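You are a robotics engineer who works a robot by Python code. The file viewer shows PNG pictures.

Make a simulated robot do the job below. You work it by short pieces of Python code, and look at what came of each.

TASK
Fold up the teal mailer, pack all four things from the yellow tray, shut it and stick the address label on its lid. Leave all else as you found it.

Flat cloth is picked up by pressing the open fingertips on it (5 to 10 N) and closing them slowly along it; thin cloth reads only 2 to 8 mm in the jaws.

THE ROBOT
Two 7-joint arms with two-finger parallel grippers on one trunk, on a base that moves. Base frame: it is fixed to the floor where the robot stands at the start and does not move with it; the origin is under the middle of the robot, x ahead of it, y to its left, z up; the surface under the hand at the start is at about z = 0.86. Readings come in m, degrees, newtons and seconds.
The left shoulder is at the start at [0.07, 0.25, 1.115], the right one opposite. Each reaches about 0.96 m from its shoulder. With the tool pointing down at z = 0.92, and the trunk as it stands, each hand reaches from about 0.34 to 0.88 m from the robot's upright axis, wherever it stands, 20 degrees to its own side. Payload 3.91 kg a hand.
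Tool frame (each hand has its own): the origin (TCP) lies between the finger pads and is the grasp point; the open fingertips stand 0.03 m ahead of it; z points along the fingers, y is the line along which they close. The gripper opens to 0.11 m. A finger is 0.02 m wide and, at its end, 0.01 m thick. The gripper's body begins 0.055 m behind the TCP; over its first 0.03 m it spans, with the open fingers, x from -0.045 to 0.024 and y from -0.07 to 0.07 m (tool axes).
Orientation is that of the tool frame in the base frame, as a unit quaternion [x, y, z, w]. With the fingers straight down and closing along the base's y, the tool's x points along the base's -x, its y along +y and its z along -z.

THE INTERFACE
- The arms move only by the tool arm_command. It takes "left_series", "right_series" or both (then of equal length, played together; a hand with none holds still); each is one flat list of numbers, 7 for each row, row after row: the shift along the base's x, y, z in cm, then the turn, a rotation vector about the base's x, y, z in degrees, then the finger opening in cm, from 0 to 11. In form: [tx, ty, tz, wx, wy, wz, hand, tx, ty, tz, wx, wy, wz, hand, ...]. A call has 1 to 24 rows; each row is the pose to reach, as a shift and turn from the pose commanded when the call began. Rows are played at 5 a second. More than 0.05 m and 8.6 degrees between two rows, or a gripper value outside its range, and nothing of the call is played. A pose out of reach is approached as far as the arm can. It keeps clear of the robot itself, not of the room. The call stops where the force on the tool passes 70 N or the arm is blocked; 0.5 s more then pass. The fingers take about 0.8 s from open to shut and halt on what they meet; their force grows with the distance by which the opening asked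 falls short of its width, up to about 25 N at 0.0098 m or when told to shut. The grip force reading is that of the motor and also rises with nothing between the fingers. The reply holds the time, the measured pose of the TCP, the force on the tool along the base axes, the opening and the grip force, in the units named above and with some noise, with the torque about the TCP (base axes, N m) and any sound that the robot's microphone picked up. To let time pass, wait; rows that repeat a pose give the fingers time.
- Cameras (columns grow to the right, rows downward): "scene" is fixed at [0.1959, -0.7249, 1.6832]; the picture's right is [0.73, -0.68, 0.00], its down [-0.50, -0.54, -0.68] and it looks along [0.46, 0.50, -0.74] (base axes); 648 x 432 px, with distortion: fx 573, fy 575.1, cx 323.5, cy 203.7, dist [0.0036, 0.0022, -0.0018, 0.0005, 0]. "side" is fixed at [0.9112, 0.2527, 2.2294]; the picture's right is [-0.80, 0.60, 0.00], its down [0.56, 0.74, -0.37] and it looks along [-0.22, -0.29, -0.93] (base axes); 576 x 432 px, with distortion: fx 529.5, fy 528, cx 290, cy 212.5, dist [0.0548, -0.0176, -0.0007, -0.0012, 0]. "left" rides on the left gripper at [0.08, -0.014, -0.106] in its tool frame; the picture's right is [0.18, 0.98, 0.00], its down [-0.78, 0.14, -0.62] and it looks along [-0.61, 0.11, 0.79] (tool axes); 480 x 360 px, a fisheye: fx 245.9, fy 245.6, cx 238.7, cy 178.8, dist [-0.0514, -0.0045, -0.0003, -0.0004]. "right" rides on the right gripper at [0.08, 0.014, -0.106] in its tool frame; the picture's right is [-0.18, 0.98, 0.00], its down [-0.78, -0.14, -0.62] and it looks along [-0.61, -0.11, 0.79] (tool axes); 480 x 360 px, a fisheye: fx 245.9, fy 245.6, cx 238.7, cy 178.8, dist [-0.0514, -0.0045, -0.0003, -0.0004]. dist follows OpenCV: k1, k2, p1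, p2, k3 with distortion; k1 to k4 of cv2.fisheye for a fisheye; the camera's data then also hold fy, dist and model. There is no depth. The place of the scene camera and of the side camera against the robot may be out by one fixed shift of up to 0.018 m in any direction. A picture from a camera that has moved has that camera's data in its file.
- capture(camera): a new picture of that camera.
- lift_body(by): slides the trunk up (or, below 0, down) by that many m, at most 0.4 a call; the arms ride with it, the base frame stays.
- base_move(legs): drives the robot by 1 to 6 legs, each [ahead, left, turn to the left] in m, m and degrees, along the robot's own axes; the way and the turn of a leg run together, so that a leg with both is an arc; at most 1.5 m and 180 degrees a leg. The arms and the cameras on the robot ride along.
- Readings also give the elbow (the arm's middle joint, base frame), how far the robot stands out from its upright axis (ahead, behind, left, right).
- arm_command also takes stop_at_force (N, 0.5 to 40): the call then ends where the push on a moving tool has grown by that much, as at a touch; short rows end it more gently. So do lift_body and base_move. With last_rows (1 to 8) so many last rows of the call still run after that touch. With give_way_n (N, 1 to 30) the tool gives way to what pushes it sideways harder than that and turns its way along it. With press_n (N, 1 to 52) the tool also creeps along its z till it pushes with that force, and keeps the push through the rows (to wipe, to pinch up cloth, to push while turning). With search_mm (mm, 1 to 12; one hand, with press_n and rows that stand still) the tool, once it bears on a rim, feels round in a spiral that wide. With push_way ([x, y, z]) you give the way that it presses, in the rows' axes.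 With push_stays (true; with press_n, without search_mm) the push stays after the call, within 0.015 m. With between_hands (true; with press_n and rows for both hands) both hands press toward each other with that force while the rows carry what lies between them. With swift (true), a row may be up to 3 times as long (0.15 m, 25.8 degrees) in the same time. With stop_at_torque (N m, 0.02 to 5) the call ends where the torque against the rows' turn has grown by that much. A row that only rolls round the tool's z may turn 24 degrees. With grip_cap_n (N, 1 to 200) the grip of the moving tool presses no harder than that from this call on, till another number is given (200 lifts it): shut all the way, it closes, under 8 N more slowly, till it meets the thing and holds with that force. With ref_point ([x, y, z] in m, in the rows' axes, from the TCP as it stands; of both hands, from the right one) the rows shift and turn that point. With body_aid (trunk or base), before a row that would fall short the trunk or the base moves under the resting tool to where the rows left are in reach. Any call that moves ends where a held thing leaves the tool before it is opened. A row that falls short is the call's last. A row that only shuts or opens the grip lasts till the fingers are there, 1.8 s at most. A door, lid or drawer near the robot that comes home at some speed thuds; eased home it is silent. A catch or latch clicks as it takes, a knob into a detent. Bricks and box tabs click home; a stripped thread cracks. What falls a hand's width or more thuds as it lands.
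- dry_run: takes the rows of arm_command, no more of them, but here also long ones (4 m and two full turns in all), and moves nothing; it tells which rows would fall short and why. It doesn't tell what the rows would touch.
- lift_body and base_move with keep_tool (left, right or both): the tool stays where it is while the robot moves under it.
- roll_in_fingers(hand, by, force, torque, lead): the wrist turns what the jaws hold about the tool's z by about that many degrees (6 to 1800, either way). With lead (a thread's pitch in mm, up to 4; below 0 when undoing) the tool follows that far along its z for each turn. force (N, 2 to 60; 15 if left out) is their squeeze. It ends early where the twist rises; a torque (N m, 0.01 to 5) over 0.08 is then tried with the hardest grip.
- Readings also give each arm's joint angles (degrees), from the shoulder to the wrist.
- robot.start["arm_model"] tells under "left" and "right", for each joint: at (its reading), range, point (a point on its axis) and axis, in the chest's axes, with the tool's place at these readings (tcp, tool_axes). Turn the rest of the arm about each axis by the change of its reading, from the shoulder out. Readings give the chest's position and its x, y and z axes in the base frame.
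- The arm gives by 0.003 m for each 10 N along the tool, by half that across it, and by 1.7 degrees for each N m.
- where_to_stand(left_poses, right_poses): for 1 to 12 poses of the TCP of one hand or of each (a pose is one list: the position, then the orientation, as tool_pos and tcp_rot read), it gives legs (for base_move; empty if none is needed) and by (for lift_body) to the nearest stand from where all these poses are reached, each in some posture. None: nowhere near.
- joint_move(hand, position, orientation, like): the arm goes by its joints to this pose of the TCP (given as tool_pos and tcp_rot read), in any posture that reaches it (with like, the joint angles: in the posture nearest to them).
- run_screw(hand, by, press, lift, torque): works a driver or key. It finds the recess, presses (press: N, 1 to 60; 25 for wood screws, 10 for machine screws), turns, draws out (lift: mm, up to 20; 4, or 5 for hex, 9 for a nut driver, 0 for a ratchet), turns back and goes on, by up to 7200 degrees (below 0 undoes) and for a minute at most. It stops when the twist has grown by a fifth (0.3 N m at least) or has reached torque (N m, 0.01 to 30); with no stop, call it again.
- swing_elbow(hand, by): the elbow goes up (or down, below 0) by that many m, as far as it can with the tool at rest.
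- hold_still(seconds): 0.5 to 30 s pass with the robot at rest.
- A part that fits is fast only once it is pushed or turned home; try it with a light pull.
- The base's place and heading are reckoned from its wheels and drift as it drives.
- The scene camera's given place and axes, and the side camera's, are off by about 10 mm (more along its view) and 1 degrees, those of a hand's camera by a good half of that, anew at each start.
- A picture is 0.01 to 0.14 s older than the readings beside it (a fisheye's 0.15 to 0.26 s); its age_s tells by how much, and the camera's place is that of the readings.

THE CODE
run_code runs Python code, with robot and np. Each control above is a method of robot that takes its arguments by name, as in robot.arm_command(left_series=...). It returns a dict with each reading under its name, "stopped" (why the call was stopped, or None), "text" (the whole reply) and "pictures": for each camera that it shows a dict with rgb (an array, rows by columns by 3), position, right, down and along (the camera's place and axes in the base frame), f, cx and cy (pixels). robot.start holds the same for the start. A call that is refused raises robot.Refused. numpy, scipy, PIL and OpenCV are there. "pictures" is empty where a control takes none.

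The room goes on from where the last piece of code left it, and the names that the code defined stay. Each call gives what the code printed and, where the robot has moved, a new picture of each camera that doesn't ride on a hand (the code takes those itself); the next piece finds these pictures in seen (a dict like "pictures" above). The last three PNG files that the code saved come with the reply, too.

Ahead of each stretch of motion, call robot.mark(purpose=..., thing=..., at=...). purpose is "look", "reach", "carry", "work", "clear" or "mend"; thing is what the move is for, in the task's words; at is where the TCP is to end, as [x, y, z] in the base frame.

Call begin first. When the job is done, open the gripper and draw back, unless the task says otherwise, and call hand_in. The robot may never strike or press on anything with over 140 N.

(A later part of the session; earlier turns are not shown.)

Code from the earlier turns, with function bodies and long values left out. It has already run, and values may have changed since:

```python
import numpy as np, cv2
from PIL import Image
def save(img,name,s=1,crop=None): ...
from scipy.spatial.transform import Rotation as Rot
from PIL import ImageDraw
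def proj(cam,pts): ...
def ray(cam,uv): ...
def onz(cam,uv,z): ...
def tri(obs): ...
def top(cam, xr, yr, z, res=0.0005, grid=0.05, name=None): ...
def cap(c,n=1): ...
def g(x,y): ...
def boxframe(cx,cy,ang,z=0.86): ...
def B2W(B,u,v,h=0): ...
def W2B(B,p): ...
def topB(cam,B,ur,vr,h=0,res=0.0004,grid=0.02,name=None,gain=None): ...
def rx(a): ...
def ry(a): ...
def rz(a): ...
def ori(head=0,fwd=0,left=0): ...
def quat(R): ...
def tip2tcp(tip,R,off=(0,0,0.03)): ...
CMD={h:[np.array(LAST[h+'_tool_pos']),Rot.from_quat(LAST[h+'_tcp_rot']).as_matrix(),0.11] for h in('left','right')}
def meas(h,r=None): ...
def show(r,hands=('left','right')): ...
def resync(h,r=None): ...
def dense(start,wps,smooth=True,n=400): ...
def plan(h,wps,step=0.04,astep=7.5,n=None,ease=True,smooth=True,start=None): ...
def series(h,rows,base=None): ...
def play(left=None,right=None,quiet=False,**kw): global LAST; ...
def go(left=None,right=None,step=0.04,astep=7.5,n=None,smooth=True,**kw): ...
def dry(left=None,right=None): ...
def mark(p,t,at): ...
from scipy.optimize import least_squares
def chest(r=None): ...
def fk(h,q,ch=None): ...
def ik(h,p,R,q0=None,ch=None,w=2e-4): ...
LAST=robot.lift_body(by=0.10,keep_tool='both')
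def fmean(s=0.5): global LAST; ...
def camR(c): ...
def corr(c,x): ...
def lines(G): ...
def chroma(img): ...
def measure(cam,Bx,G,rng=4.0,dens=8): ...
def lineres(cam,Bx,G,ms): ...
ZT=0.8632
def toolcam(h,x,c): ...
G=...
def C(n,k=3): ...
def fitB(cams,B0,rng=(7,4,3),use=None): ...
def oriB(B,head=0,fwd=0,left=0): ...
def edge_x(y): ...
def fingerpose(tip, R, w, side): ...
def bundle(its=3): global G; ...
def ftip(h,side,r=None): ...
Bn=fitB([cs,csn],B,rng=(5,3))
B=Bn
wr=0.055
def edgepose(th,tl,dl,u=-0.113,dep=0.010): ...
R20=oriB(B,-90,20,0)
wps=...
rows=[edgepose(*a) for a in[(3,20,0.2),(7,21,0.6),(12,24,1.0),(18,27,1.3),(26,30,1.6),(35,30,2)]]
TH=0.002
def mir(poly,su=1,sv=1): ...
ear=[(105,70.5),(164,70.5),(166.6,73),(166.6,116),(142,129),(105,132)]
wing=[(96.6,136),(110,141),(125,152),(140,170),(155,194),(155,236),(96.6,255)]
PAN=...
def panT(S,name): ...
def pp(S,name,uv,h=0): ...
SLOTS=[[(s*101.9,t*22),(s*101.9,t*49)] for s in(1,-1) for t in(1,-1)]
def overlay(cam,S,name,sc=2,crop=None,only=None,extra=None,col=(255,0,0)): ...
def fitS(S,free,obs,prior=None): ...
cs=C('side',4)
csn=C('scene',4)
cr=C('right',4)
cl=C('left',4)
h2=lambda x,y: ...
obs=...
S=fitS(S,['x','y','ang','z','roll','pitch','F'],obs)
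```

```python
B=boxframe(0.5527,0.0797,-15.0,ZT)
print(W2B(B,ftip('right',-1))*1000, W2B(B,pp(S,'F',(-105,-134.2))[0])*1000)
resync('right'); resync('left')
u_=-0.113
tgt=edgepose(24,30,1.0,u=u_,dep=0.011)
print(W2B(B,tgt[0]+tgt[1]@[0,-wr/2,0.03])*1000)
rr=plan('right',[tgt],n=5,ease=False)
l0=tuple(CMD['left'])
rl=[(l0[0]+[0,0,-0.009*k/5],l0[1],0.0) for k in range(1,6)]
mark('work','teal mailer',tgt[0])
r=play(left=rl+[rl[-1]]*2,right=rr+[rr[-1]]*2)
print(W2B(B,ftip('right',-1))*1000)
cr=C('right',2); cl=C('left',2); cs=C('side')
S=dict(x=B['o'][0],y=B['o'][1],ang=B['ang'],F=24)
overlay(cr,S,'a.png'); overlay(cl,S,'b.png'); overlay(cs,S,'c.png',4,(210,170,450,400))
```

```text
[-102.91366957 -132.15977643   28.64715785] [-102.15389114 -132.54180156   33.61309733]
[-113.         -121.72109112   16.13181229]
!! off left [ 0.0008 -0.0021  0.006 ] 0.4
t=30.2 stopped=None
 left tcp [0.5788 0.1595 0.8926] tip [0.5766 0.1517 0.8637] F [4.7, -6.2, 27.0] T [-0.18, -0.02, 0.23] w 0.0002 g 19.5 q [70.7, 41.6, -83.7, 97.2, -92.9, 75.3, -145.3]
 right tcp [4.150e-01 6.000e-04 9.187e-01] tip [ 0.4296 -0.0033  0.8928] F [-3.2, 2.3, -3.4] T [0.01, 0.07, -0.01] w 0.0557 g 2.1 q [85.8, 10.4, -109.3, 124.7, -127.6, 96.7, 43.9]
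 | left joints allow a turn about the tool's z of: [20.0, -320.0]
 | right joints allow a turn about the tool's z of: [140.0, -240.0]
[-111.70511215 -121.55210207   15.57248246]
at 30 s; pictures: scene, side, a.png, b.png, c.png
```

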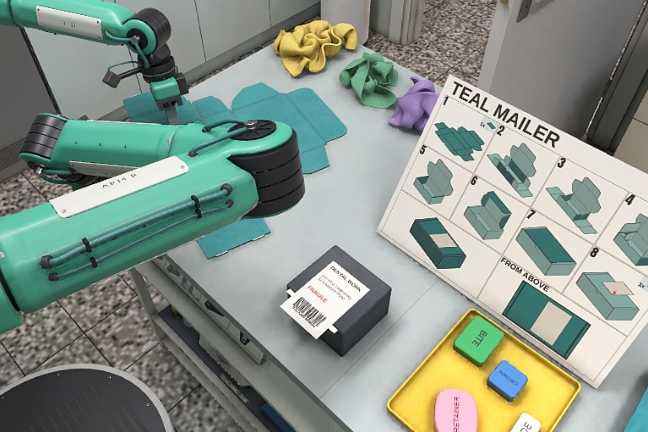

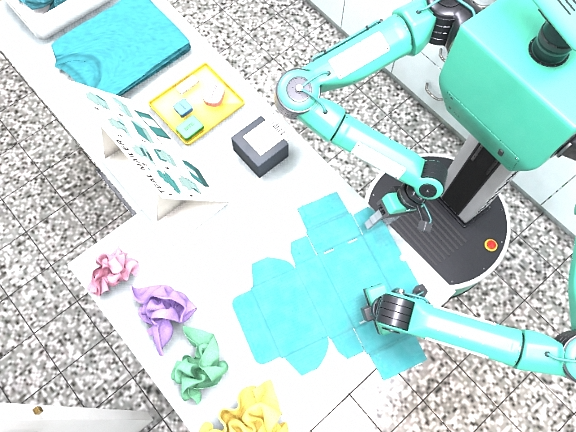

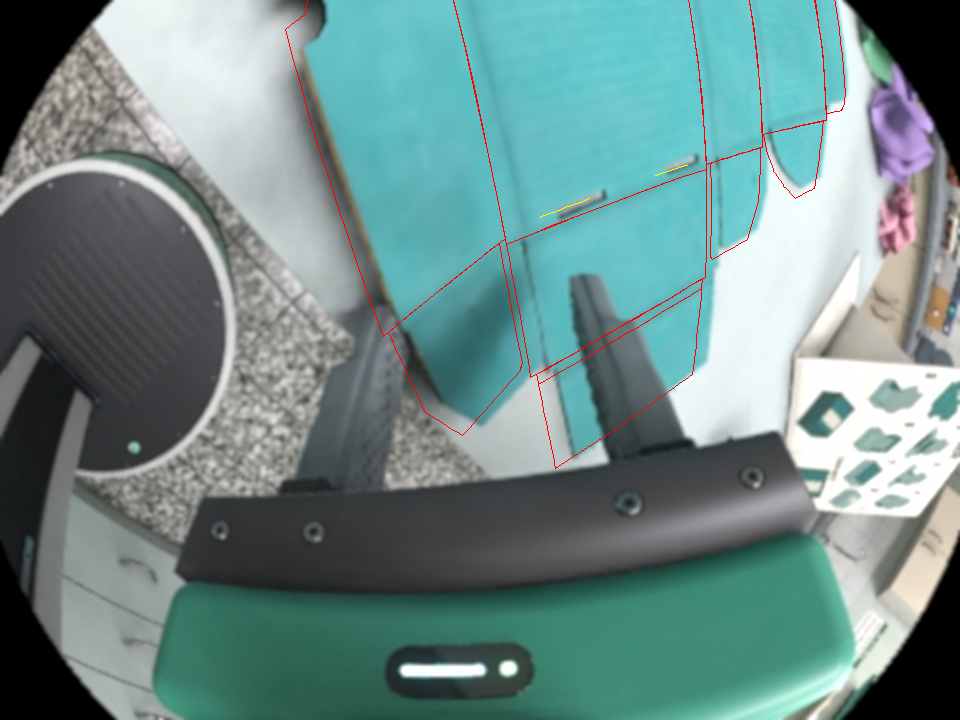

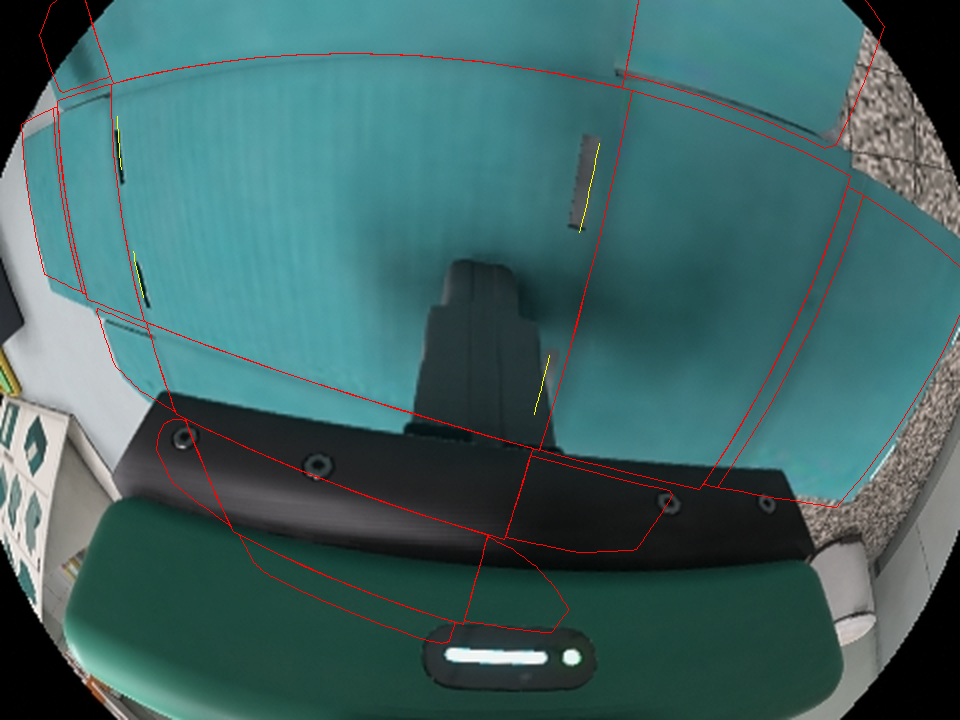

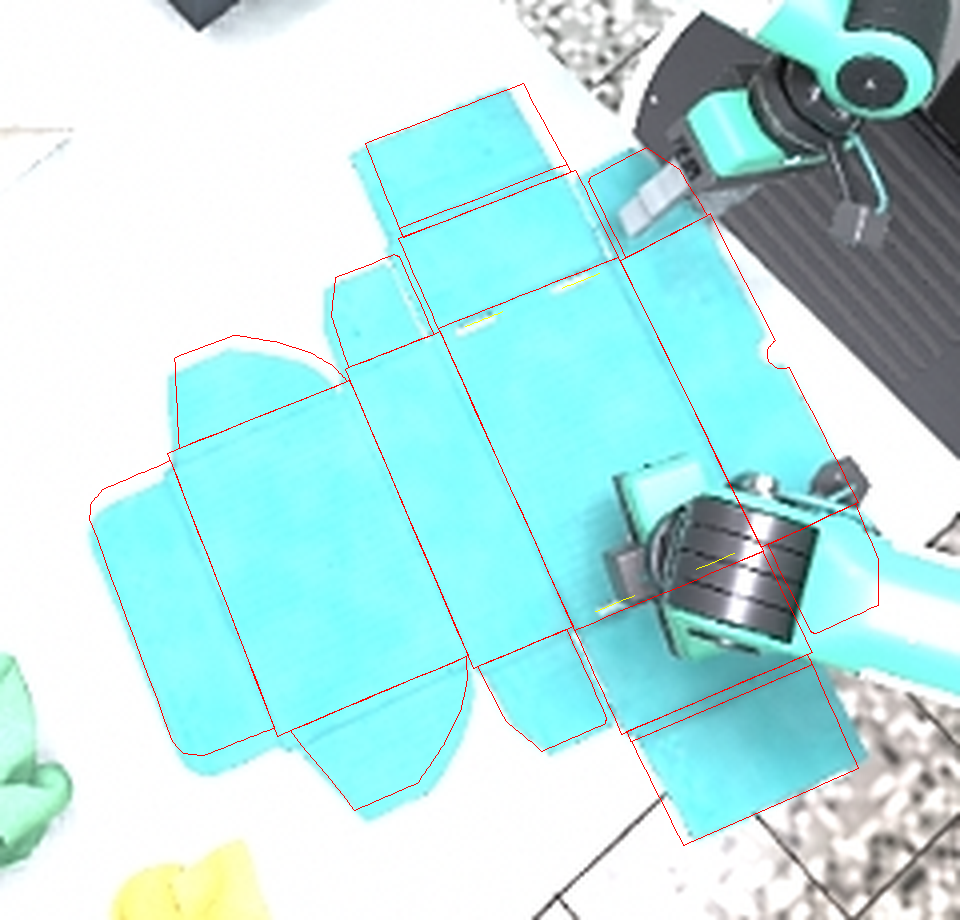

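```python
csn=C('scene',3); cs=C('side',3); cr=C('right',4)
flat=[i for i,(k,a,b) in enumerate(lines(G)) if min(a[1],b[1])>-70]
B=fitB([cs,csn],boxframe(0.5565,0.079,-12.3,ZT),use=flat); Br=fitB([cr],B,rng=(4,3),use=flat); Bl=fitB([cl],B,rng=(4,3),use=flat)
S=dict(x=Br['o'][0],y=Br['o'][1],ang=Br['ang'],F=22)
S=fitS(S,['F'],[(cr,'F',(-10,-134.2),h2(305,50)),(cr,'eFR',(-166.6,-116),h2(483,424))])
for b in (B,Br): print(W2B(b,ftip('right',-1))*1000)
print(W2B(Br,pp(S,'F',(-105,-134.2))[0])*1000)
overlay(cr,S,'a.png',5,(130,70,310,230))
```

```text
fit [  0.5557   0.0787 -12.6318] [68, 30] 0.32
fit [  0.5584   0.0787 -12.8934] [30] 0.68
fit [  0.5551   0.0794 -12.6354] [27] 1.0
{'F': 20.0} res [1.  4.7 0.1 0.5]
[-106.24599784 -129.2092019    15.57248246]
[-107.42340099 -131.34429255   15.57248246]
[-105.         -130.07495395   23.34127819]
at 30 s; pictures: a.png
```

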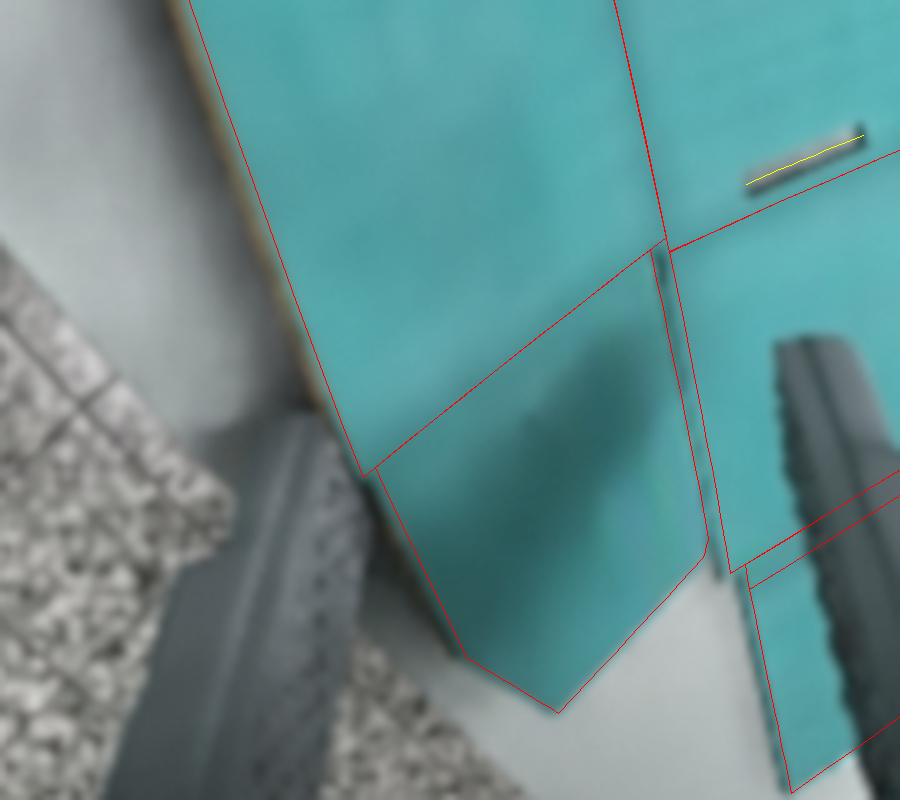

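```python
resync('left')
bt=W2B(B,ftip('right',-1)); v0=bt[1]+0.0661; z0=bt[2]+0.002
r0=np.hypot(v0,z0); ph0=np.degrees(np.arctan2(z0,-v0)); print(r0,ph0)
def tippolar(ph,r,tl,u,w=None):
    t=np.radians(ph); return fingerpose(B2W(B,u,-0.0661-r*np.cos(t),-0.002+r*np.sin(t)),oriB(B,-90,tl,0),w or wr,-1)
# keep the present force offset: shift all rows by commanded minus measured
off=CMD['right'][0]-meas('right')[0]; print(off)
spec=[(ph0+1.5,r0-0.0003,36,-107),(ph0+5,r0-0.0008,42,-106.5),(ph0+10,r0-0.0018,45,-106),(ph0+16,r0-0.004,45,-105),(ph0+23,r0-0.007,45,-102),(47,0.056,45,-97),(57,0.055,43,-90)]
rr=[tippolar(a,b,c,d/1000) for a,b,c,d in spec]
rr=[(p+off,R,w) for p,R,w in rr]
l0=tuple(CMD['left']); rl=[(l0[0]+[0,0,-0.002],l0[1],0.0),(l0[0]+[0,0,-0.004],l0[1],0.0)]
dry(right=rr)
mark('work','teal mailer',rr[-1][0])
r=play(left=rl,right=rr+[rr[-1]]*2)
print(W2B(B,ftip('right',-1))*1000)
cr=C('right',2); cl=C('left',2); cs=C('side')
B=fitB([cs],B,use=flat)
S=dict(x=B['o'][0],y=B['o'][1],ang=B['ang'],F=57)
overlay(cr,S,'a.png'); overlay(cl,S,'b.png'); overlay(cs,S,'c.png',4,(210,170,450,400))
```

```text
0.06551002598289915 15.559629755042984
[-0.00060479 -0.00082755  0.00036257]
every row is in reach
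!! off left [0.     0.     0.0038] 0.3
t=32.1 stopped=None
 left tcp [0.5788 0.1595 0.8924] tip [0.5767 0.1518 0.8635] F [4.3, -2.7, 34.5] T [-0.11, 0.03, 0.08] w 0.0002 g 19.8 q [70.7, 41.5, -83.7, 96.9, -92.9, 75.3, -145.7]
 right tcp [0.4402 0.0112 0.9492] tip [0.4602 0.0066 0.9273] F [-4.6, -2.0, -1.3] T [-0.1, 0.22, 0.01] w 0.0554 g 2.1 q [96.3, 3.3, -116.5, 123.9, -129.6, 97.0, 49.0]
 | left joints allow a turn about the tool's z of: [20.0, -320.0]
 | right joints allow a turn about the tool's z of: [140.0, -170.0]
[-91.19113105 -97.61441646  45.16894848]
fit [  0.5561   0.0786 -12.3884] [66] 0.32
at 32 s; pictures: scene, side, a.png, b.png, c.png
```

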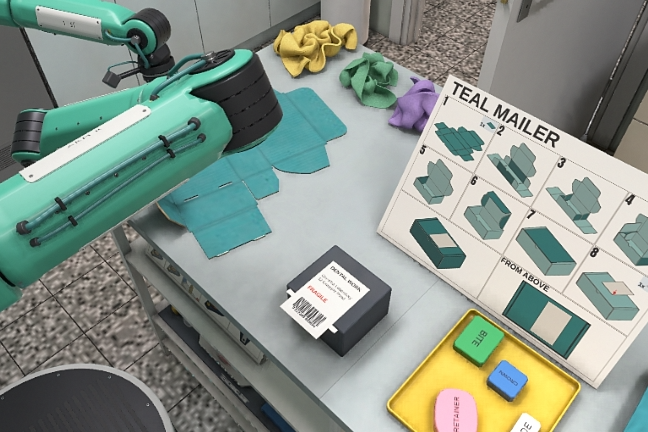

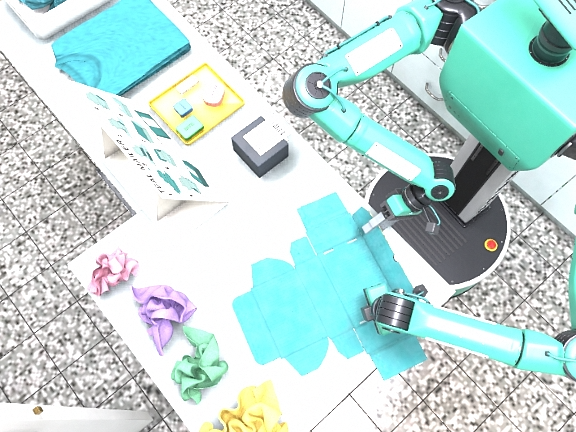

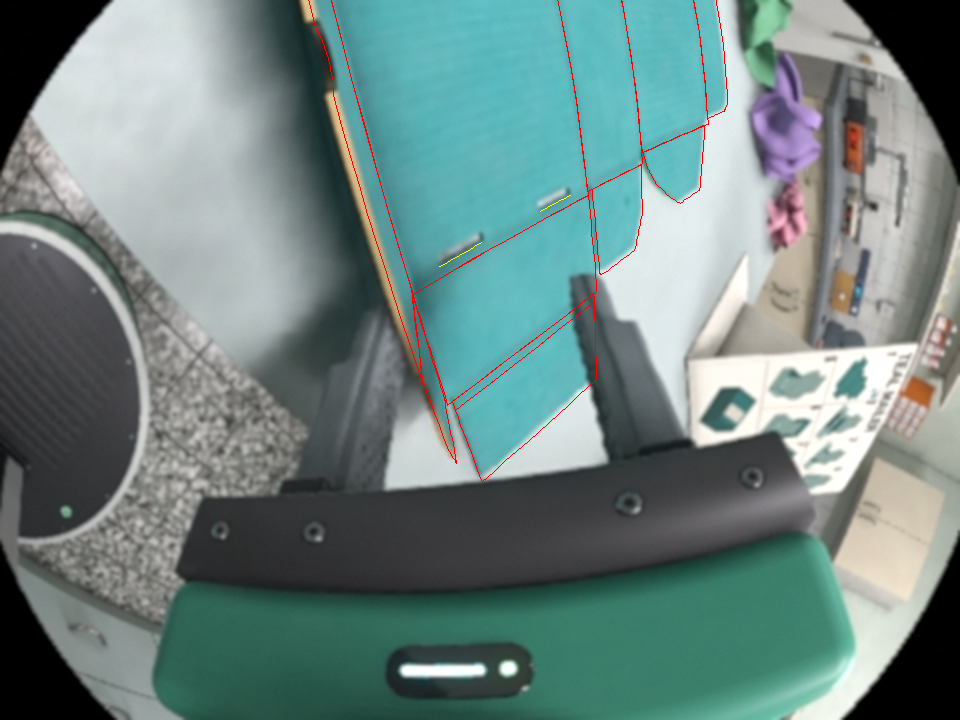

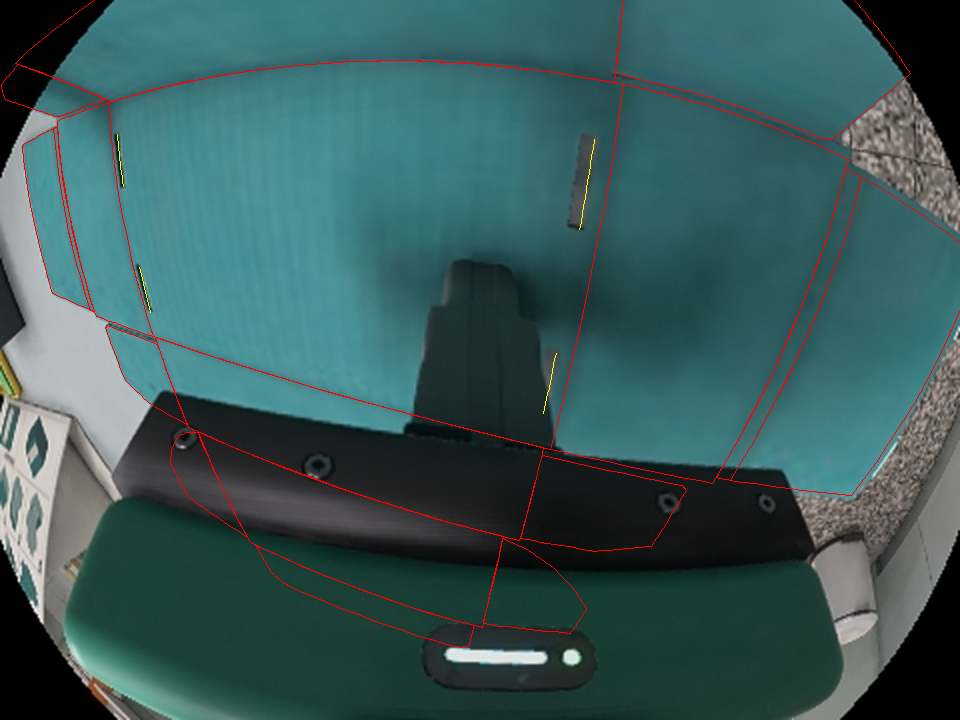

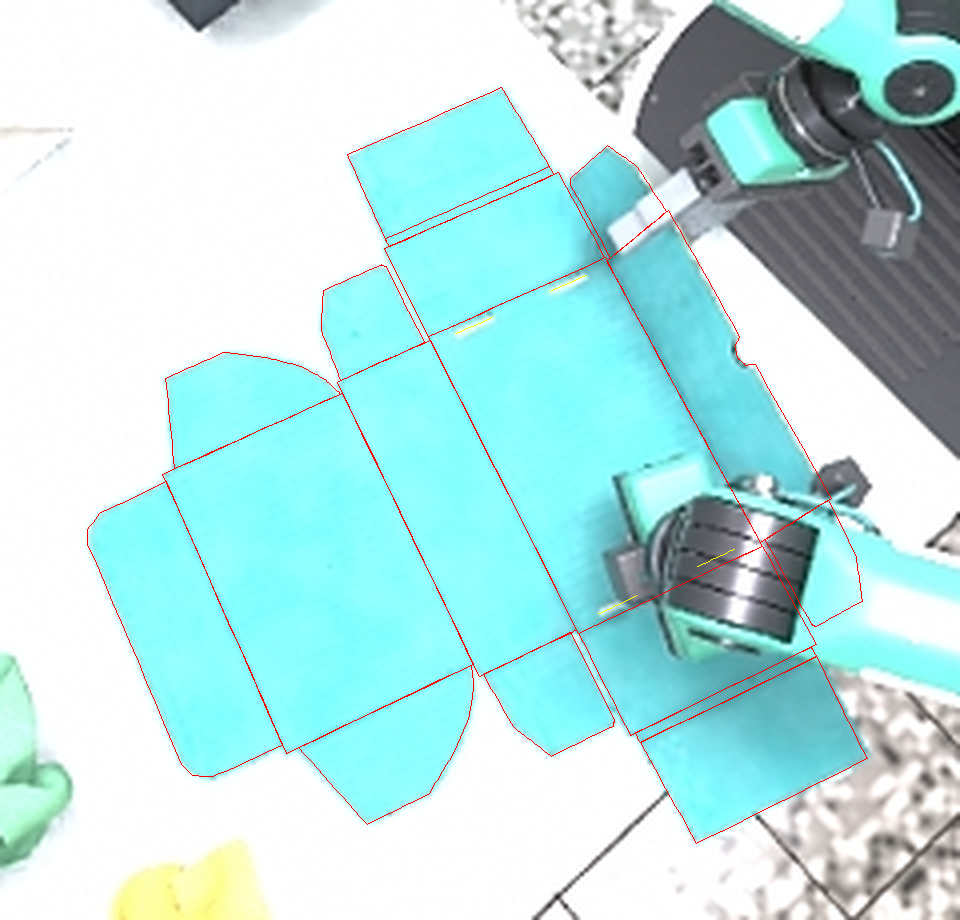

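```python
spec=[(66,0.055,42,-86),(77,0.055,41,-83),(88,0.055,40,-80),(98,0.055,39,-78),(107,0.055,38,-77),(113,0.055,37,-77)]
rr=[tippolar(a,b,c,d/1000) for a,b,c,d in spec]
mark('work','teal mailer',rr[-1][0])
r=play(right=rr+[rr[-1]]*2)
print(W2B(B,ftip('right',-1))*1000)
cr=C('right',2); S=dict(x=B['o'][0],y=B['o'][1],ang=B['ang'],F=113); overlay(cr,S,'a.png')
rr=[tippolar(a,b,c,-0.077) for a,b,c in[(105,0.056,36),(93,0.058,33),(80,0.061,30),(72,0.066,27)]]
mark('clear','teal mailer',rr[-1][0])
r=play(right=rr)
cr=C('right',2); cl=C('left',2); cs=C('side')
B=fitB([cs],B,use=flat)
S=dict(x=B['o'][0],y=B['o'][1],ang=B['ang'],F=90)
overlay(cr,S,'b.png'); overlay(cl,S,'c.png')
```

```text
t=33.8 stopped=None
 left tcp [0.5788 0.1596 0.8924] tip [0.5767 0.1518 0.8635] F [4.3, -2.9, 34.2] T [-0.11, -0.03, 0.11] w 0.0002 g 19.7 q [70.7, 41.5, -83.7, 97.0, -92.9, 75.3, -145.7]
 right tcp [0.5003 0.0129 0.9538] tip [0.5181 0.0092 0.9299] F [-4.1, 0.6, -0.9] T [0.01, 0.15, 0.03] w 0.0554 g 2.2 q [97.2, 8.7, -114.0, 116.4, -125.9, 87.2, 37.0]
 | right joints allow a turn about the tool's z of: [170.0, -230.0]
[-76.00542406 -44.2948253   49.95673965]
!! off right [0.0025 0.0017 0.0005] 0.6
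t=35.7 stopped=None
 left tcp [0.5788 0.1596 0.8924] tip [0.5767 0.1518 0.8635] F [3.9, -2.6, 35.3] T [-0.09, 0.02, 0.05] w 0.0002 g 19.6 q [70.7, 41.6, -83.7, 97.0, -92.9, 75.3, -145.7]
 right tcp [0.4682 0.0213 0.9637] tip [0.4817 0.0184 0.9371] F [-1.2, 0.6, 0.1] T [0.03, 0.03, 0.01] w 0.0546 g 0.7 q [96.5, 10.1, -108.8, 118.0, -116.5, 86.2, 34.8]
 | right joints allow a turn about the tool's z of: [160.0, -220.0]
fit [  0.5562   0.0785 -12.2972] [65] 0.3
at 36 s; pictures: scene, side, a.png, b.png, c.png
```

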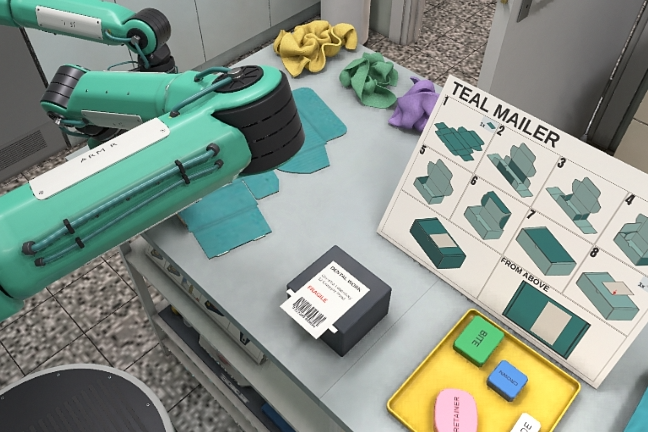

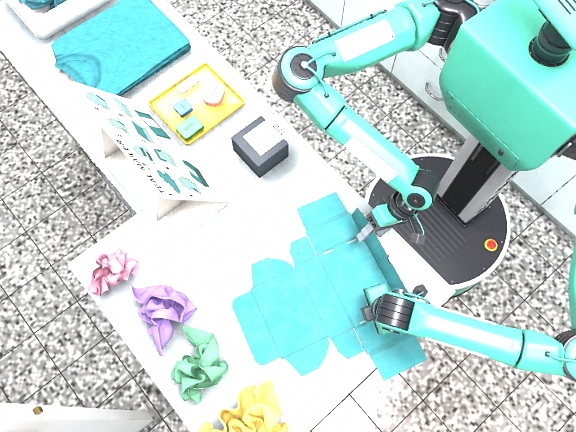

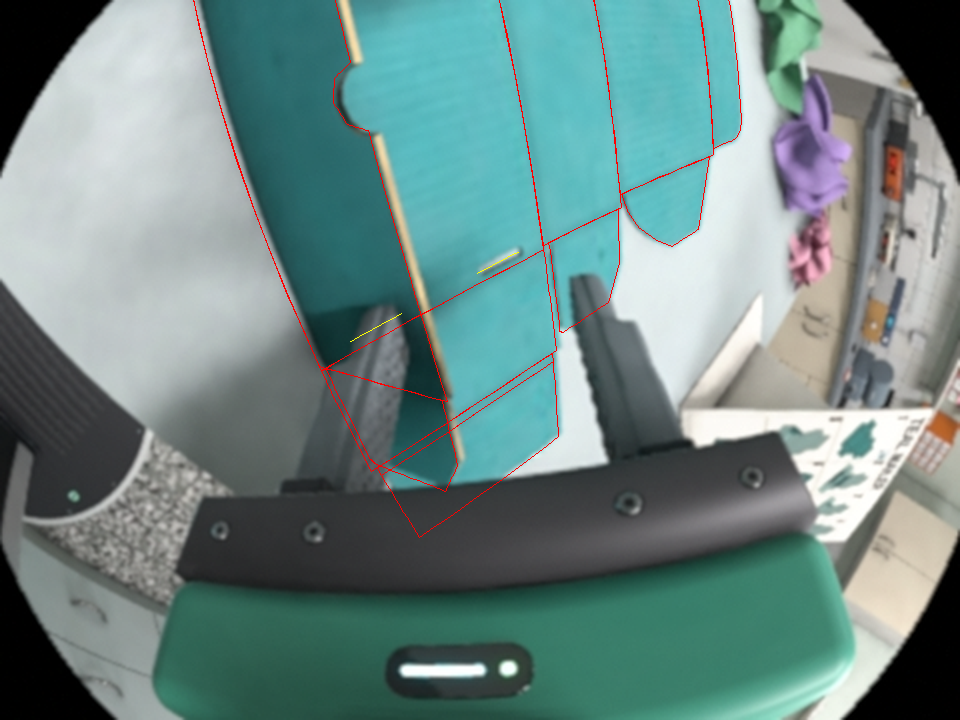

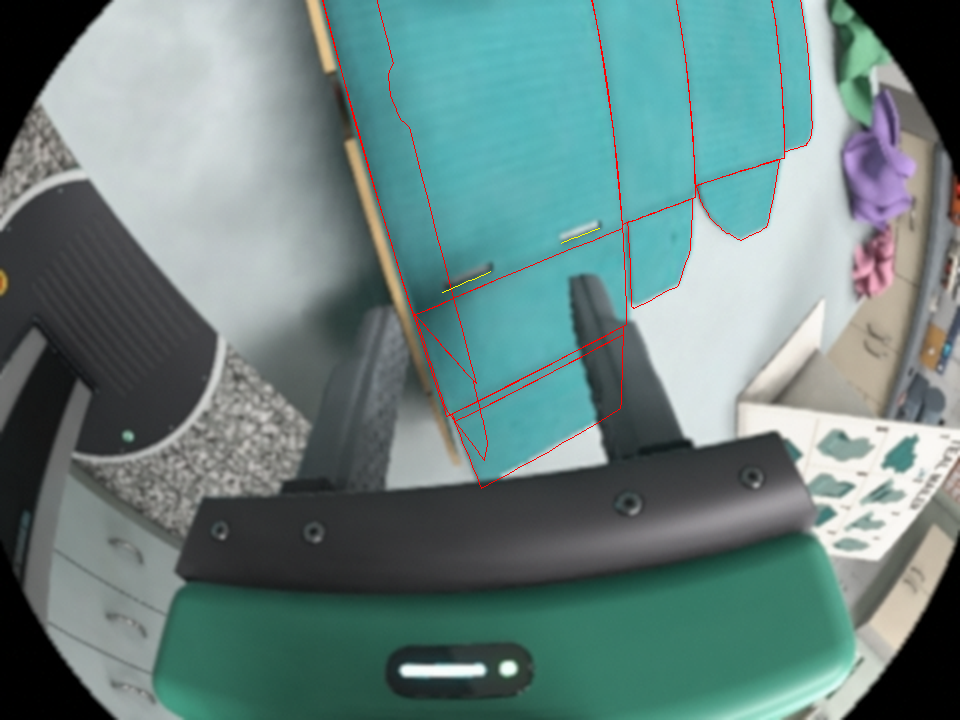

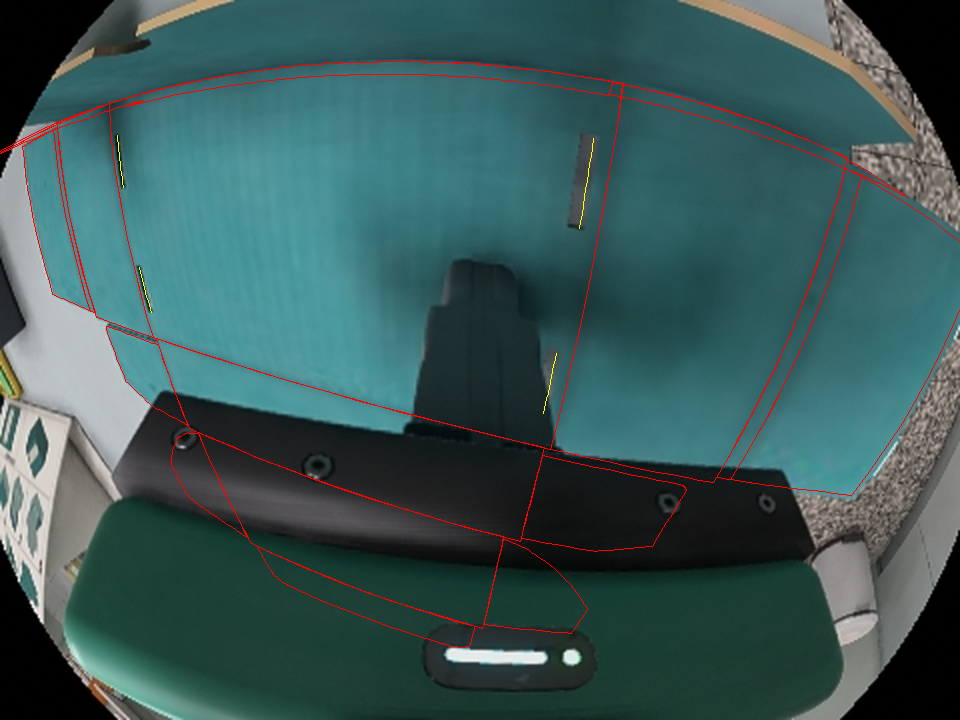

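```python
r=fmean(1.0)
def fbox(h,r=None):
    F=-np.array((r or LAST)[h+'_force']); return np.array([F@B['u'],F@B['v'],F[2]])
print(fbox('right'),W2B(B,ftip('right',-1))*1000)
cl=C('left',4); cr=C('right',4)
save(cl['rgb'],'a.png',5,(320,0,480,110)); 
Bl=fitB([cl],B,rng=(4,3),use=flat); Br=fitB([cr],B,rng=(4,3),use=flat)
S=dict(x=Bl['o'][0],y=Bl['o'][1],ang=Bl['ang'],F=75)
S=fitS(S,['F'],[(cl,'eFL',(166.6,-116),h2(915,142)),(cl,'F',(10,-134.2),h2(138,36))])
overlay(cl,S,'b.png',5,(320,0,480,110)); overlay(cl,S,'c.png',5,(10,0,170,110))
```

```text
t=36.7 stopped=None
 left tcp [0.5788 0.1596 0.8924] tip [0.5767 0.1518 0.8635] F [3.9, -3.3, 34.1] T [-0.05, -0.02, 0.09] w 0.0002 g 19.5 q [70.7, 41.6, -83.7, 97.0, -92.9, 75.3, -145.7]
 right tcp [0.4683 0.0215 0.9636] tip [0.4818 0.0186 0.937 ] F [-1.2, 0.9, -0.2] T [0.01, 0.04, 0.01] w 0.0546 g 0.7 q [96.5, 10.1, -108.8, 118.0, -116.5, 86.1, 34.8]
[-0.62377088  1.36415171  0.2       ] [-74.16415591 -84.07828182  61.18999073]
fit [  0.5551   0.0782 -12.1364] [23] 0.46
fit [  0.5576   0.0807 -12.4035] [36] 0.68
{'F': 76.5} res [0.  3.5 3.8 0.7]
at 37 s; pictures: scene, side, a.png, b.png, c.png
```

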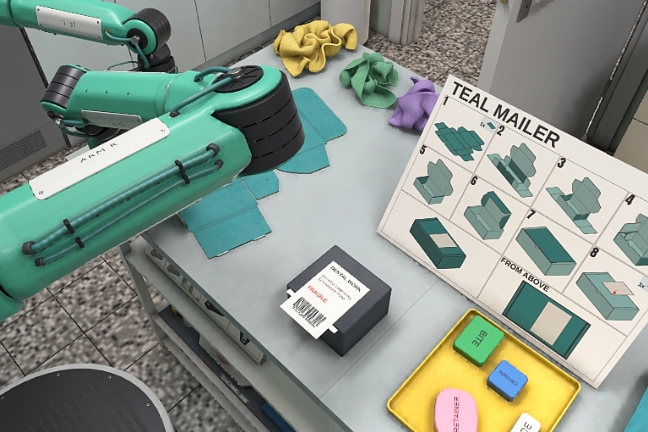

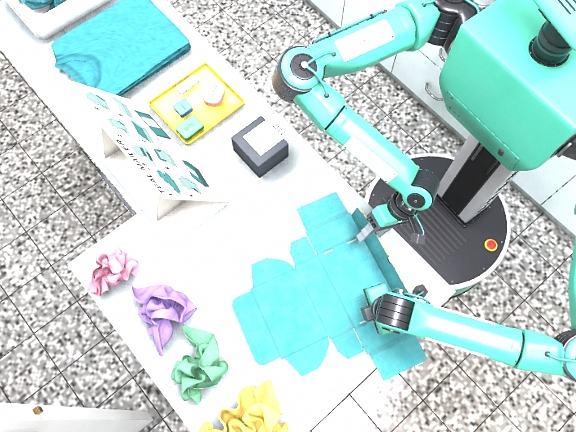

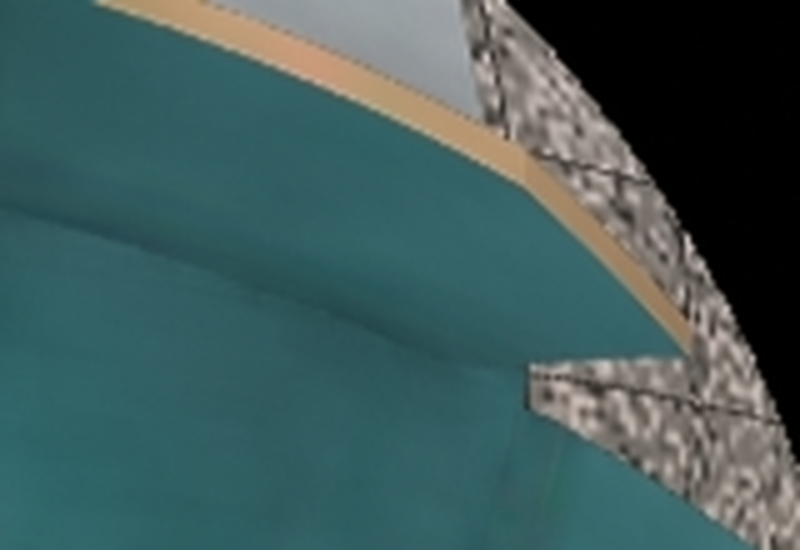

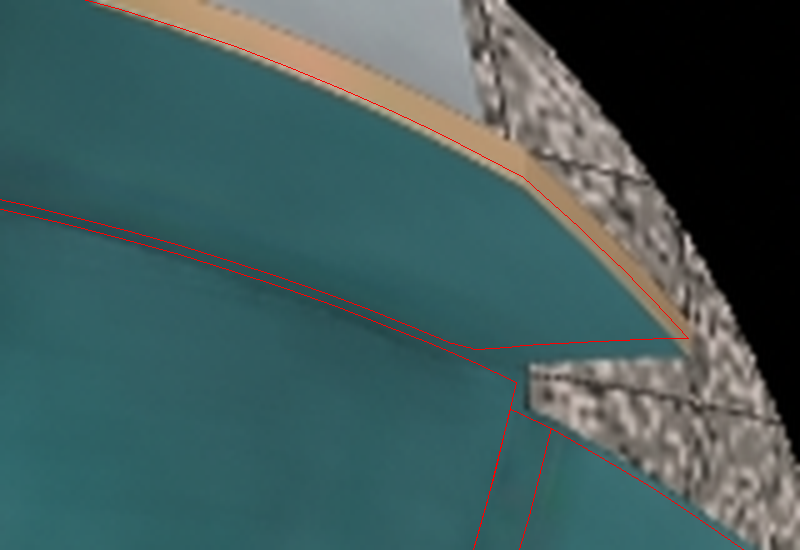

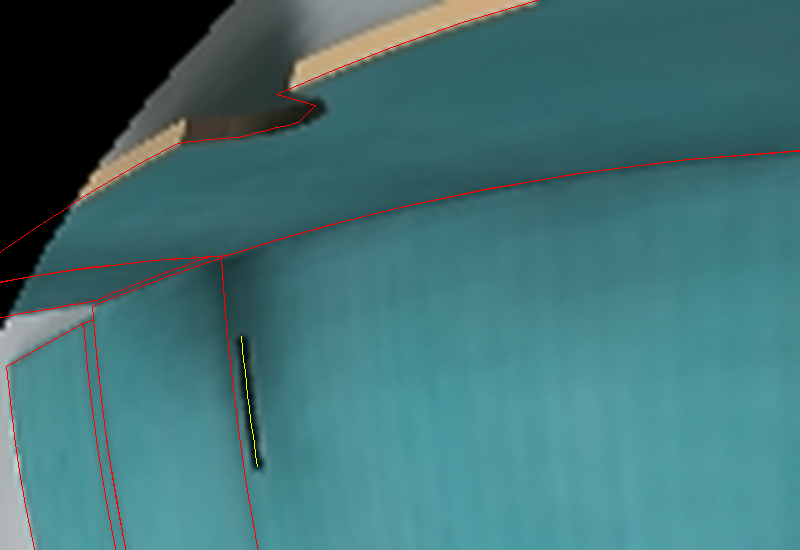

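```python
print('holder',W2B(B,ftip('left',1))*1000)
resync('right')
spec=[(86,0.063,28,-76),(100,0.060,29,-78),(114,0.058,30,-80),(127,0.058,30,-82),(138,0.058,30,-83),(146,0.058,30,-84),(151,0.058,30,-84)]
rr=[tippolar(a,b,c,d/1000) for a,b,c,d in spec]
mark('work','teal mailer',rr[-1][0])
r=play(right=rr+[rr[-1]]*3)
print(fbox('right'),W2B(B,ftip('right',-1))*1000)
cr=C('right',2); cl=C('left',2)
S=dict(x=Bl['o'][0],y=Bl['o'][1],ang=Bl['ang'],F=152); overlay(cr,S,'a.png'); overlay(cl,S,'b.png')
```

```text
holder [76.07771431  4.4316136   0.27894357]
!! off right [-0.003   0.0003  0.005 ] 0.8
t=38.8 stopped=None
 left tcp [0.5787 0.1596 0.8925] tip [0.5767 0.1519 0.8636] F [5.1, -1.7, 34.5] T [-0.1, -0.05, 0.06] w 0.0002 g 19.2 q [70.8, 41.5, -83.7, 96.9, -92.8, 75.4, -145.8]
 right tcp [ 0.5289 -0.0019  0.934 ] tip [ 0.5432 -0.005   0.9078] F [-7.4, 0.5, 13.6] T [0.06, 0.41, 0.02] w 0.0545 g 0.1 q [95.2, 13.3, -112.8, 111.0, -120.8, 79.8, 27.3]
 | right joints allow a turn about the tool's z of: [180.0, -220.0]
[  1.08754534   7.33670533 -13.6       ] [-84.41804932 -18.67994308  31.32426821]
at 39 s; pictures: scene, side, a.png, b.png
```

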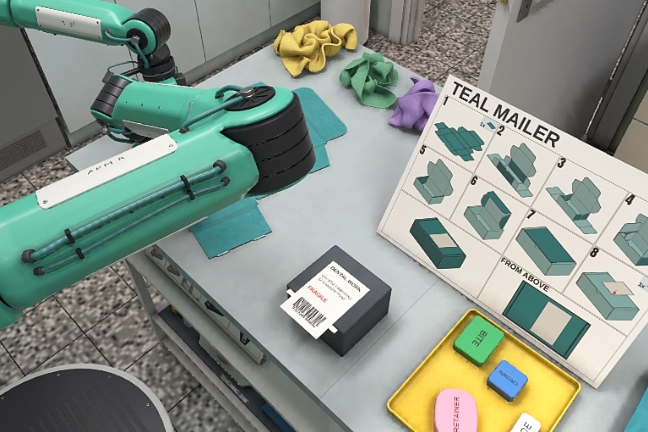

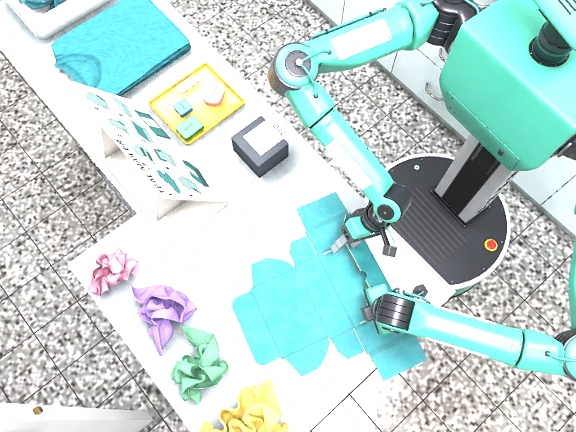

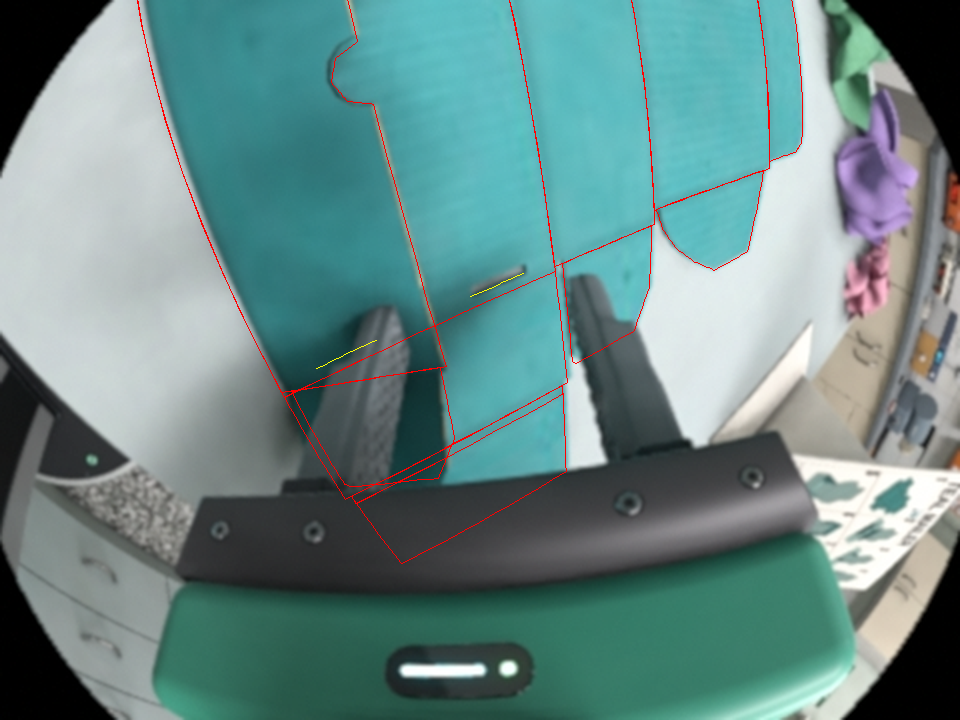

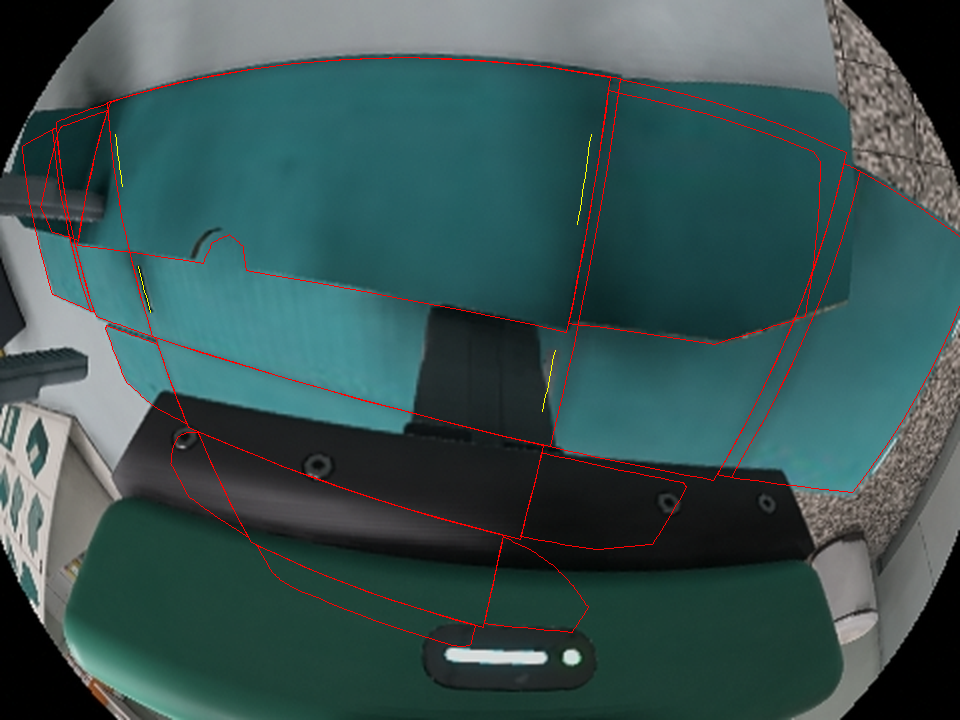

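```python
rr=[tippolar(a,b,c,-0.084) for a,b,c in[(142,0.058,30),(127,0.059,30),(110,0.060,29),(94,0.062,27),(80,0.064,25),(68,0.067,22)]]
mark('clear','teal mailer',rr[-1][0])
r=play(right=rr+[rr[-1]]*2)
print(fbox('right'),W2B(B,ftip('right',-1))*1000)
cr=C('right',2); cl=C('left',2)
S=dict(x=Bl['o'][0],y=Bl['o'][1],ang=Bl['ang'],F=80); overlay(cr,S,'a.png'); overlay(cl,S,'b.png')
```

```text
t=40.9 stopped=None
 left tcp [0.5788 0.1596 0.8924] tip [0.5767 0.1518 0.8635] F [4.2, -1.6, 35.7] T [-0.12, -0.03, 0.02] w 0.0002 g 19.3 q [71.0, 41.7, -83.6, 97.3, -92.6, 75.7, -145.6]
 right tcp [0.4617 0.013  0.9614] tip [0.4727 0.0108 0.9336] F [-0.5, 0.0, 0.1] T [0.01, -0.01, 0.02] w 0.0547 g 0.0 q [96.7, 12.6, -107.9, 118.4, -111.8, 83.2, 31.5]
 | right joints allow a turn about the tool's z of: [160.0, -210.0]
[ 0.10649144  0.48852797 -0.1       ] [-83.96212311 -92.43607824  60.13265409]
at 41 s; pictures: scene, side, a.png, b.png
```

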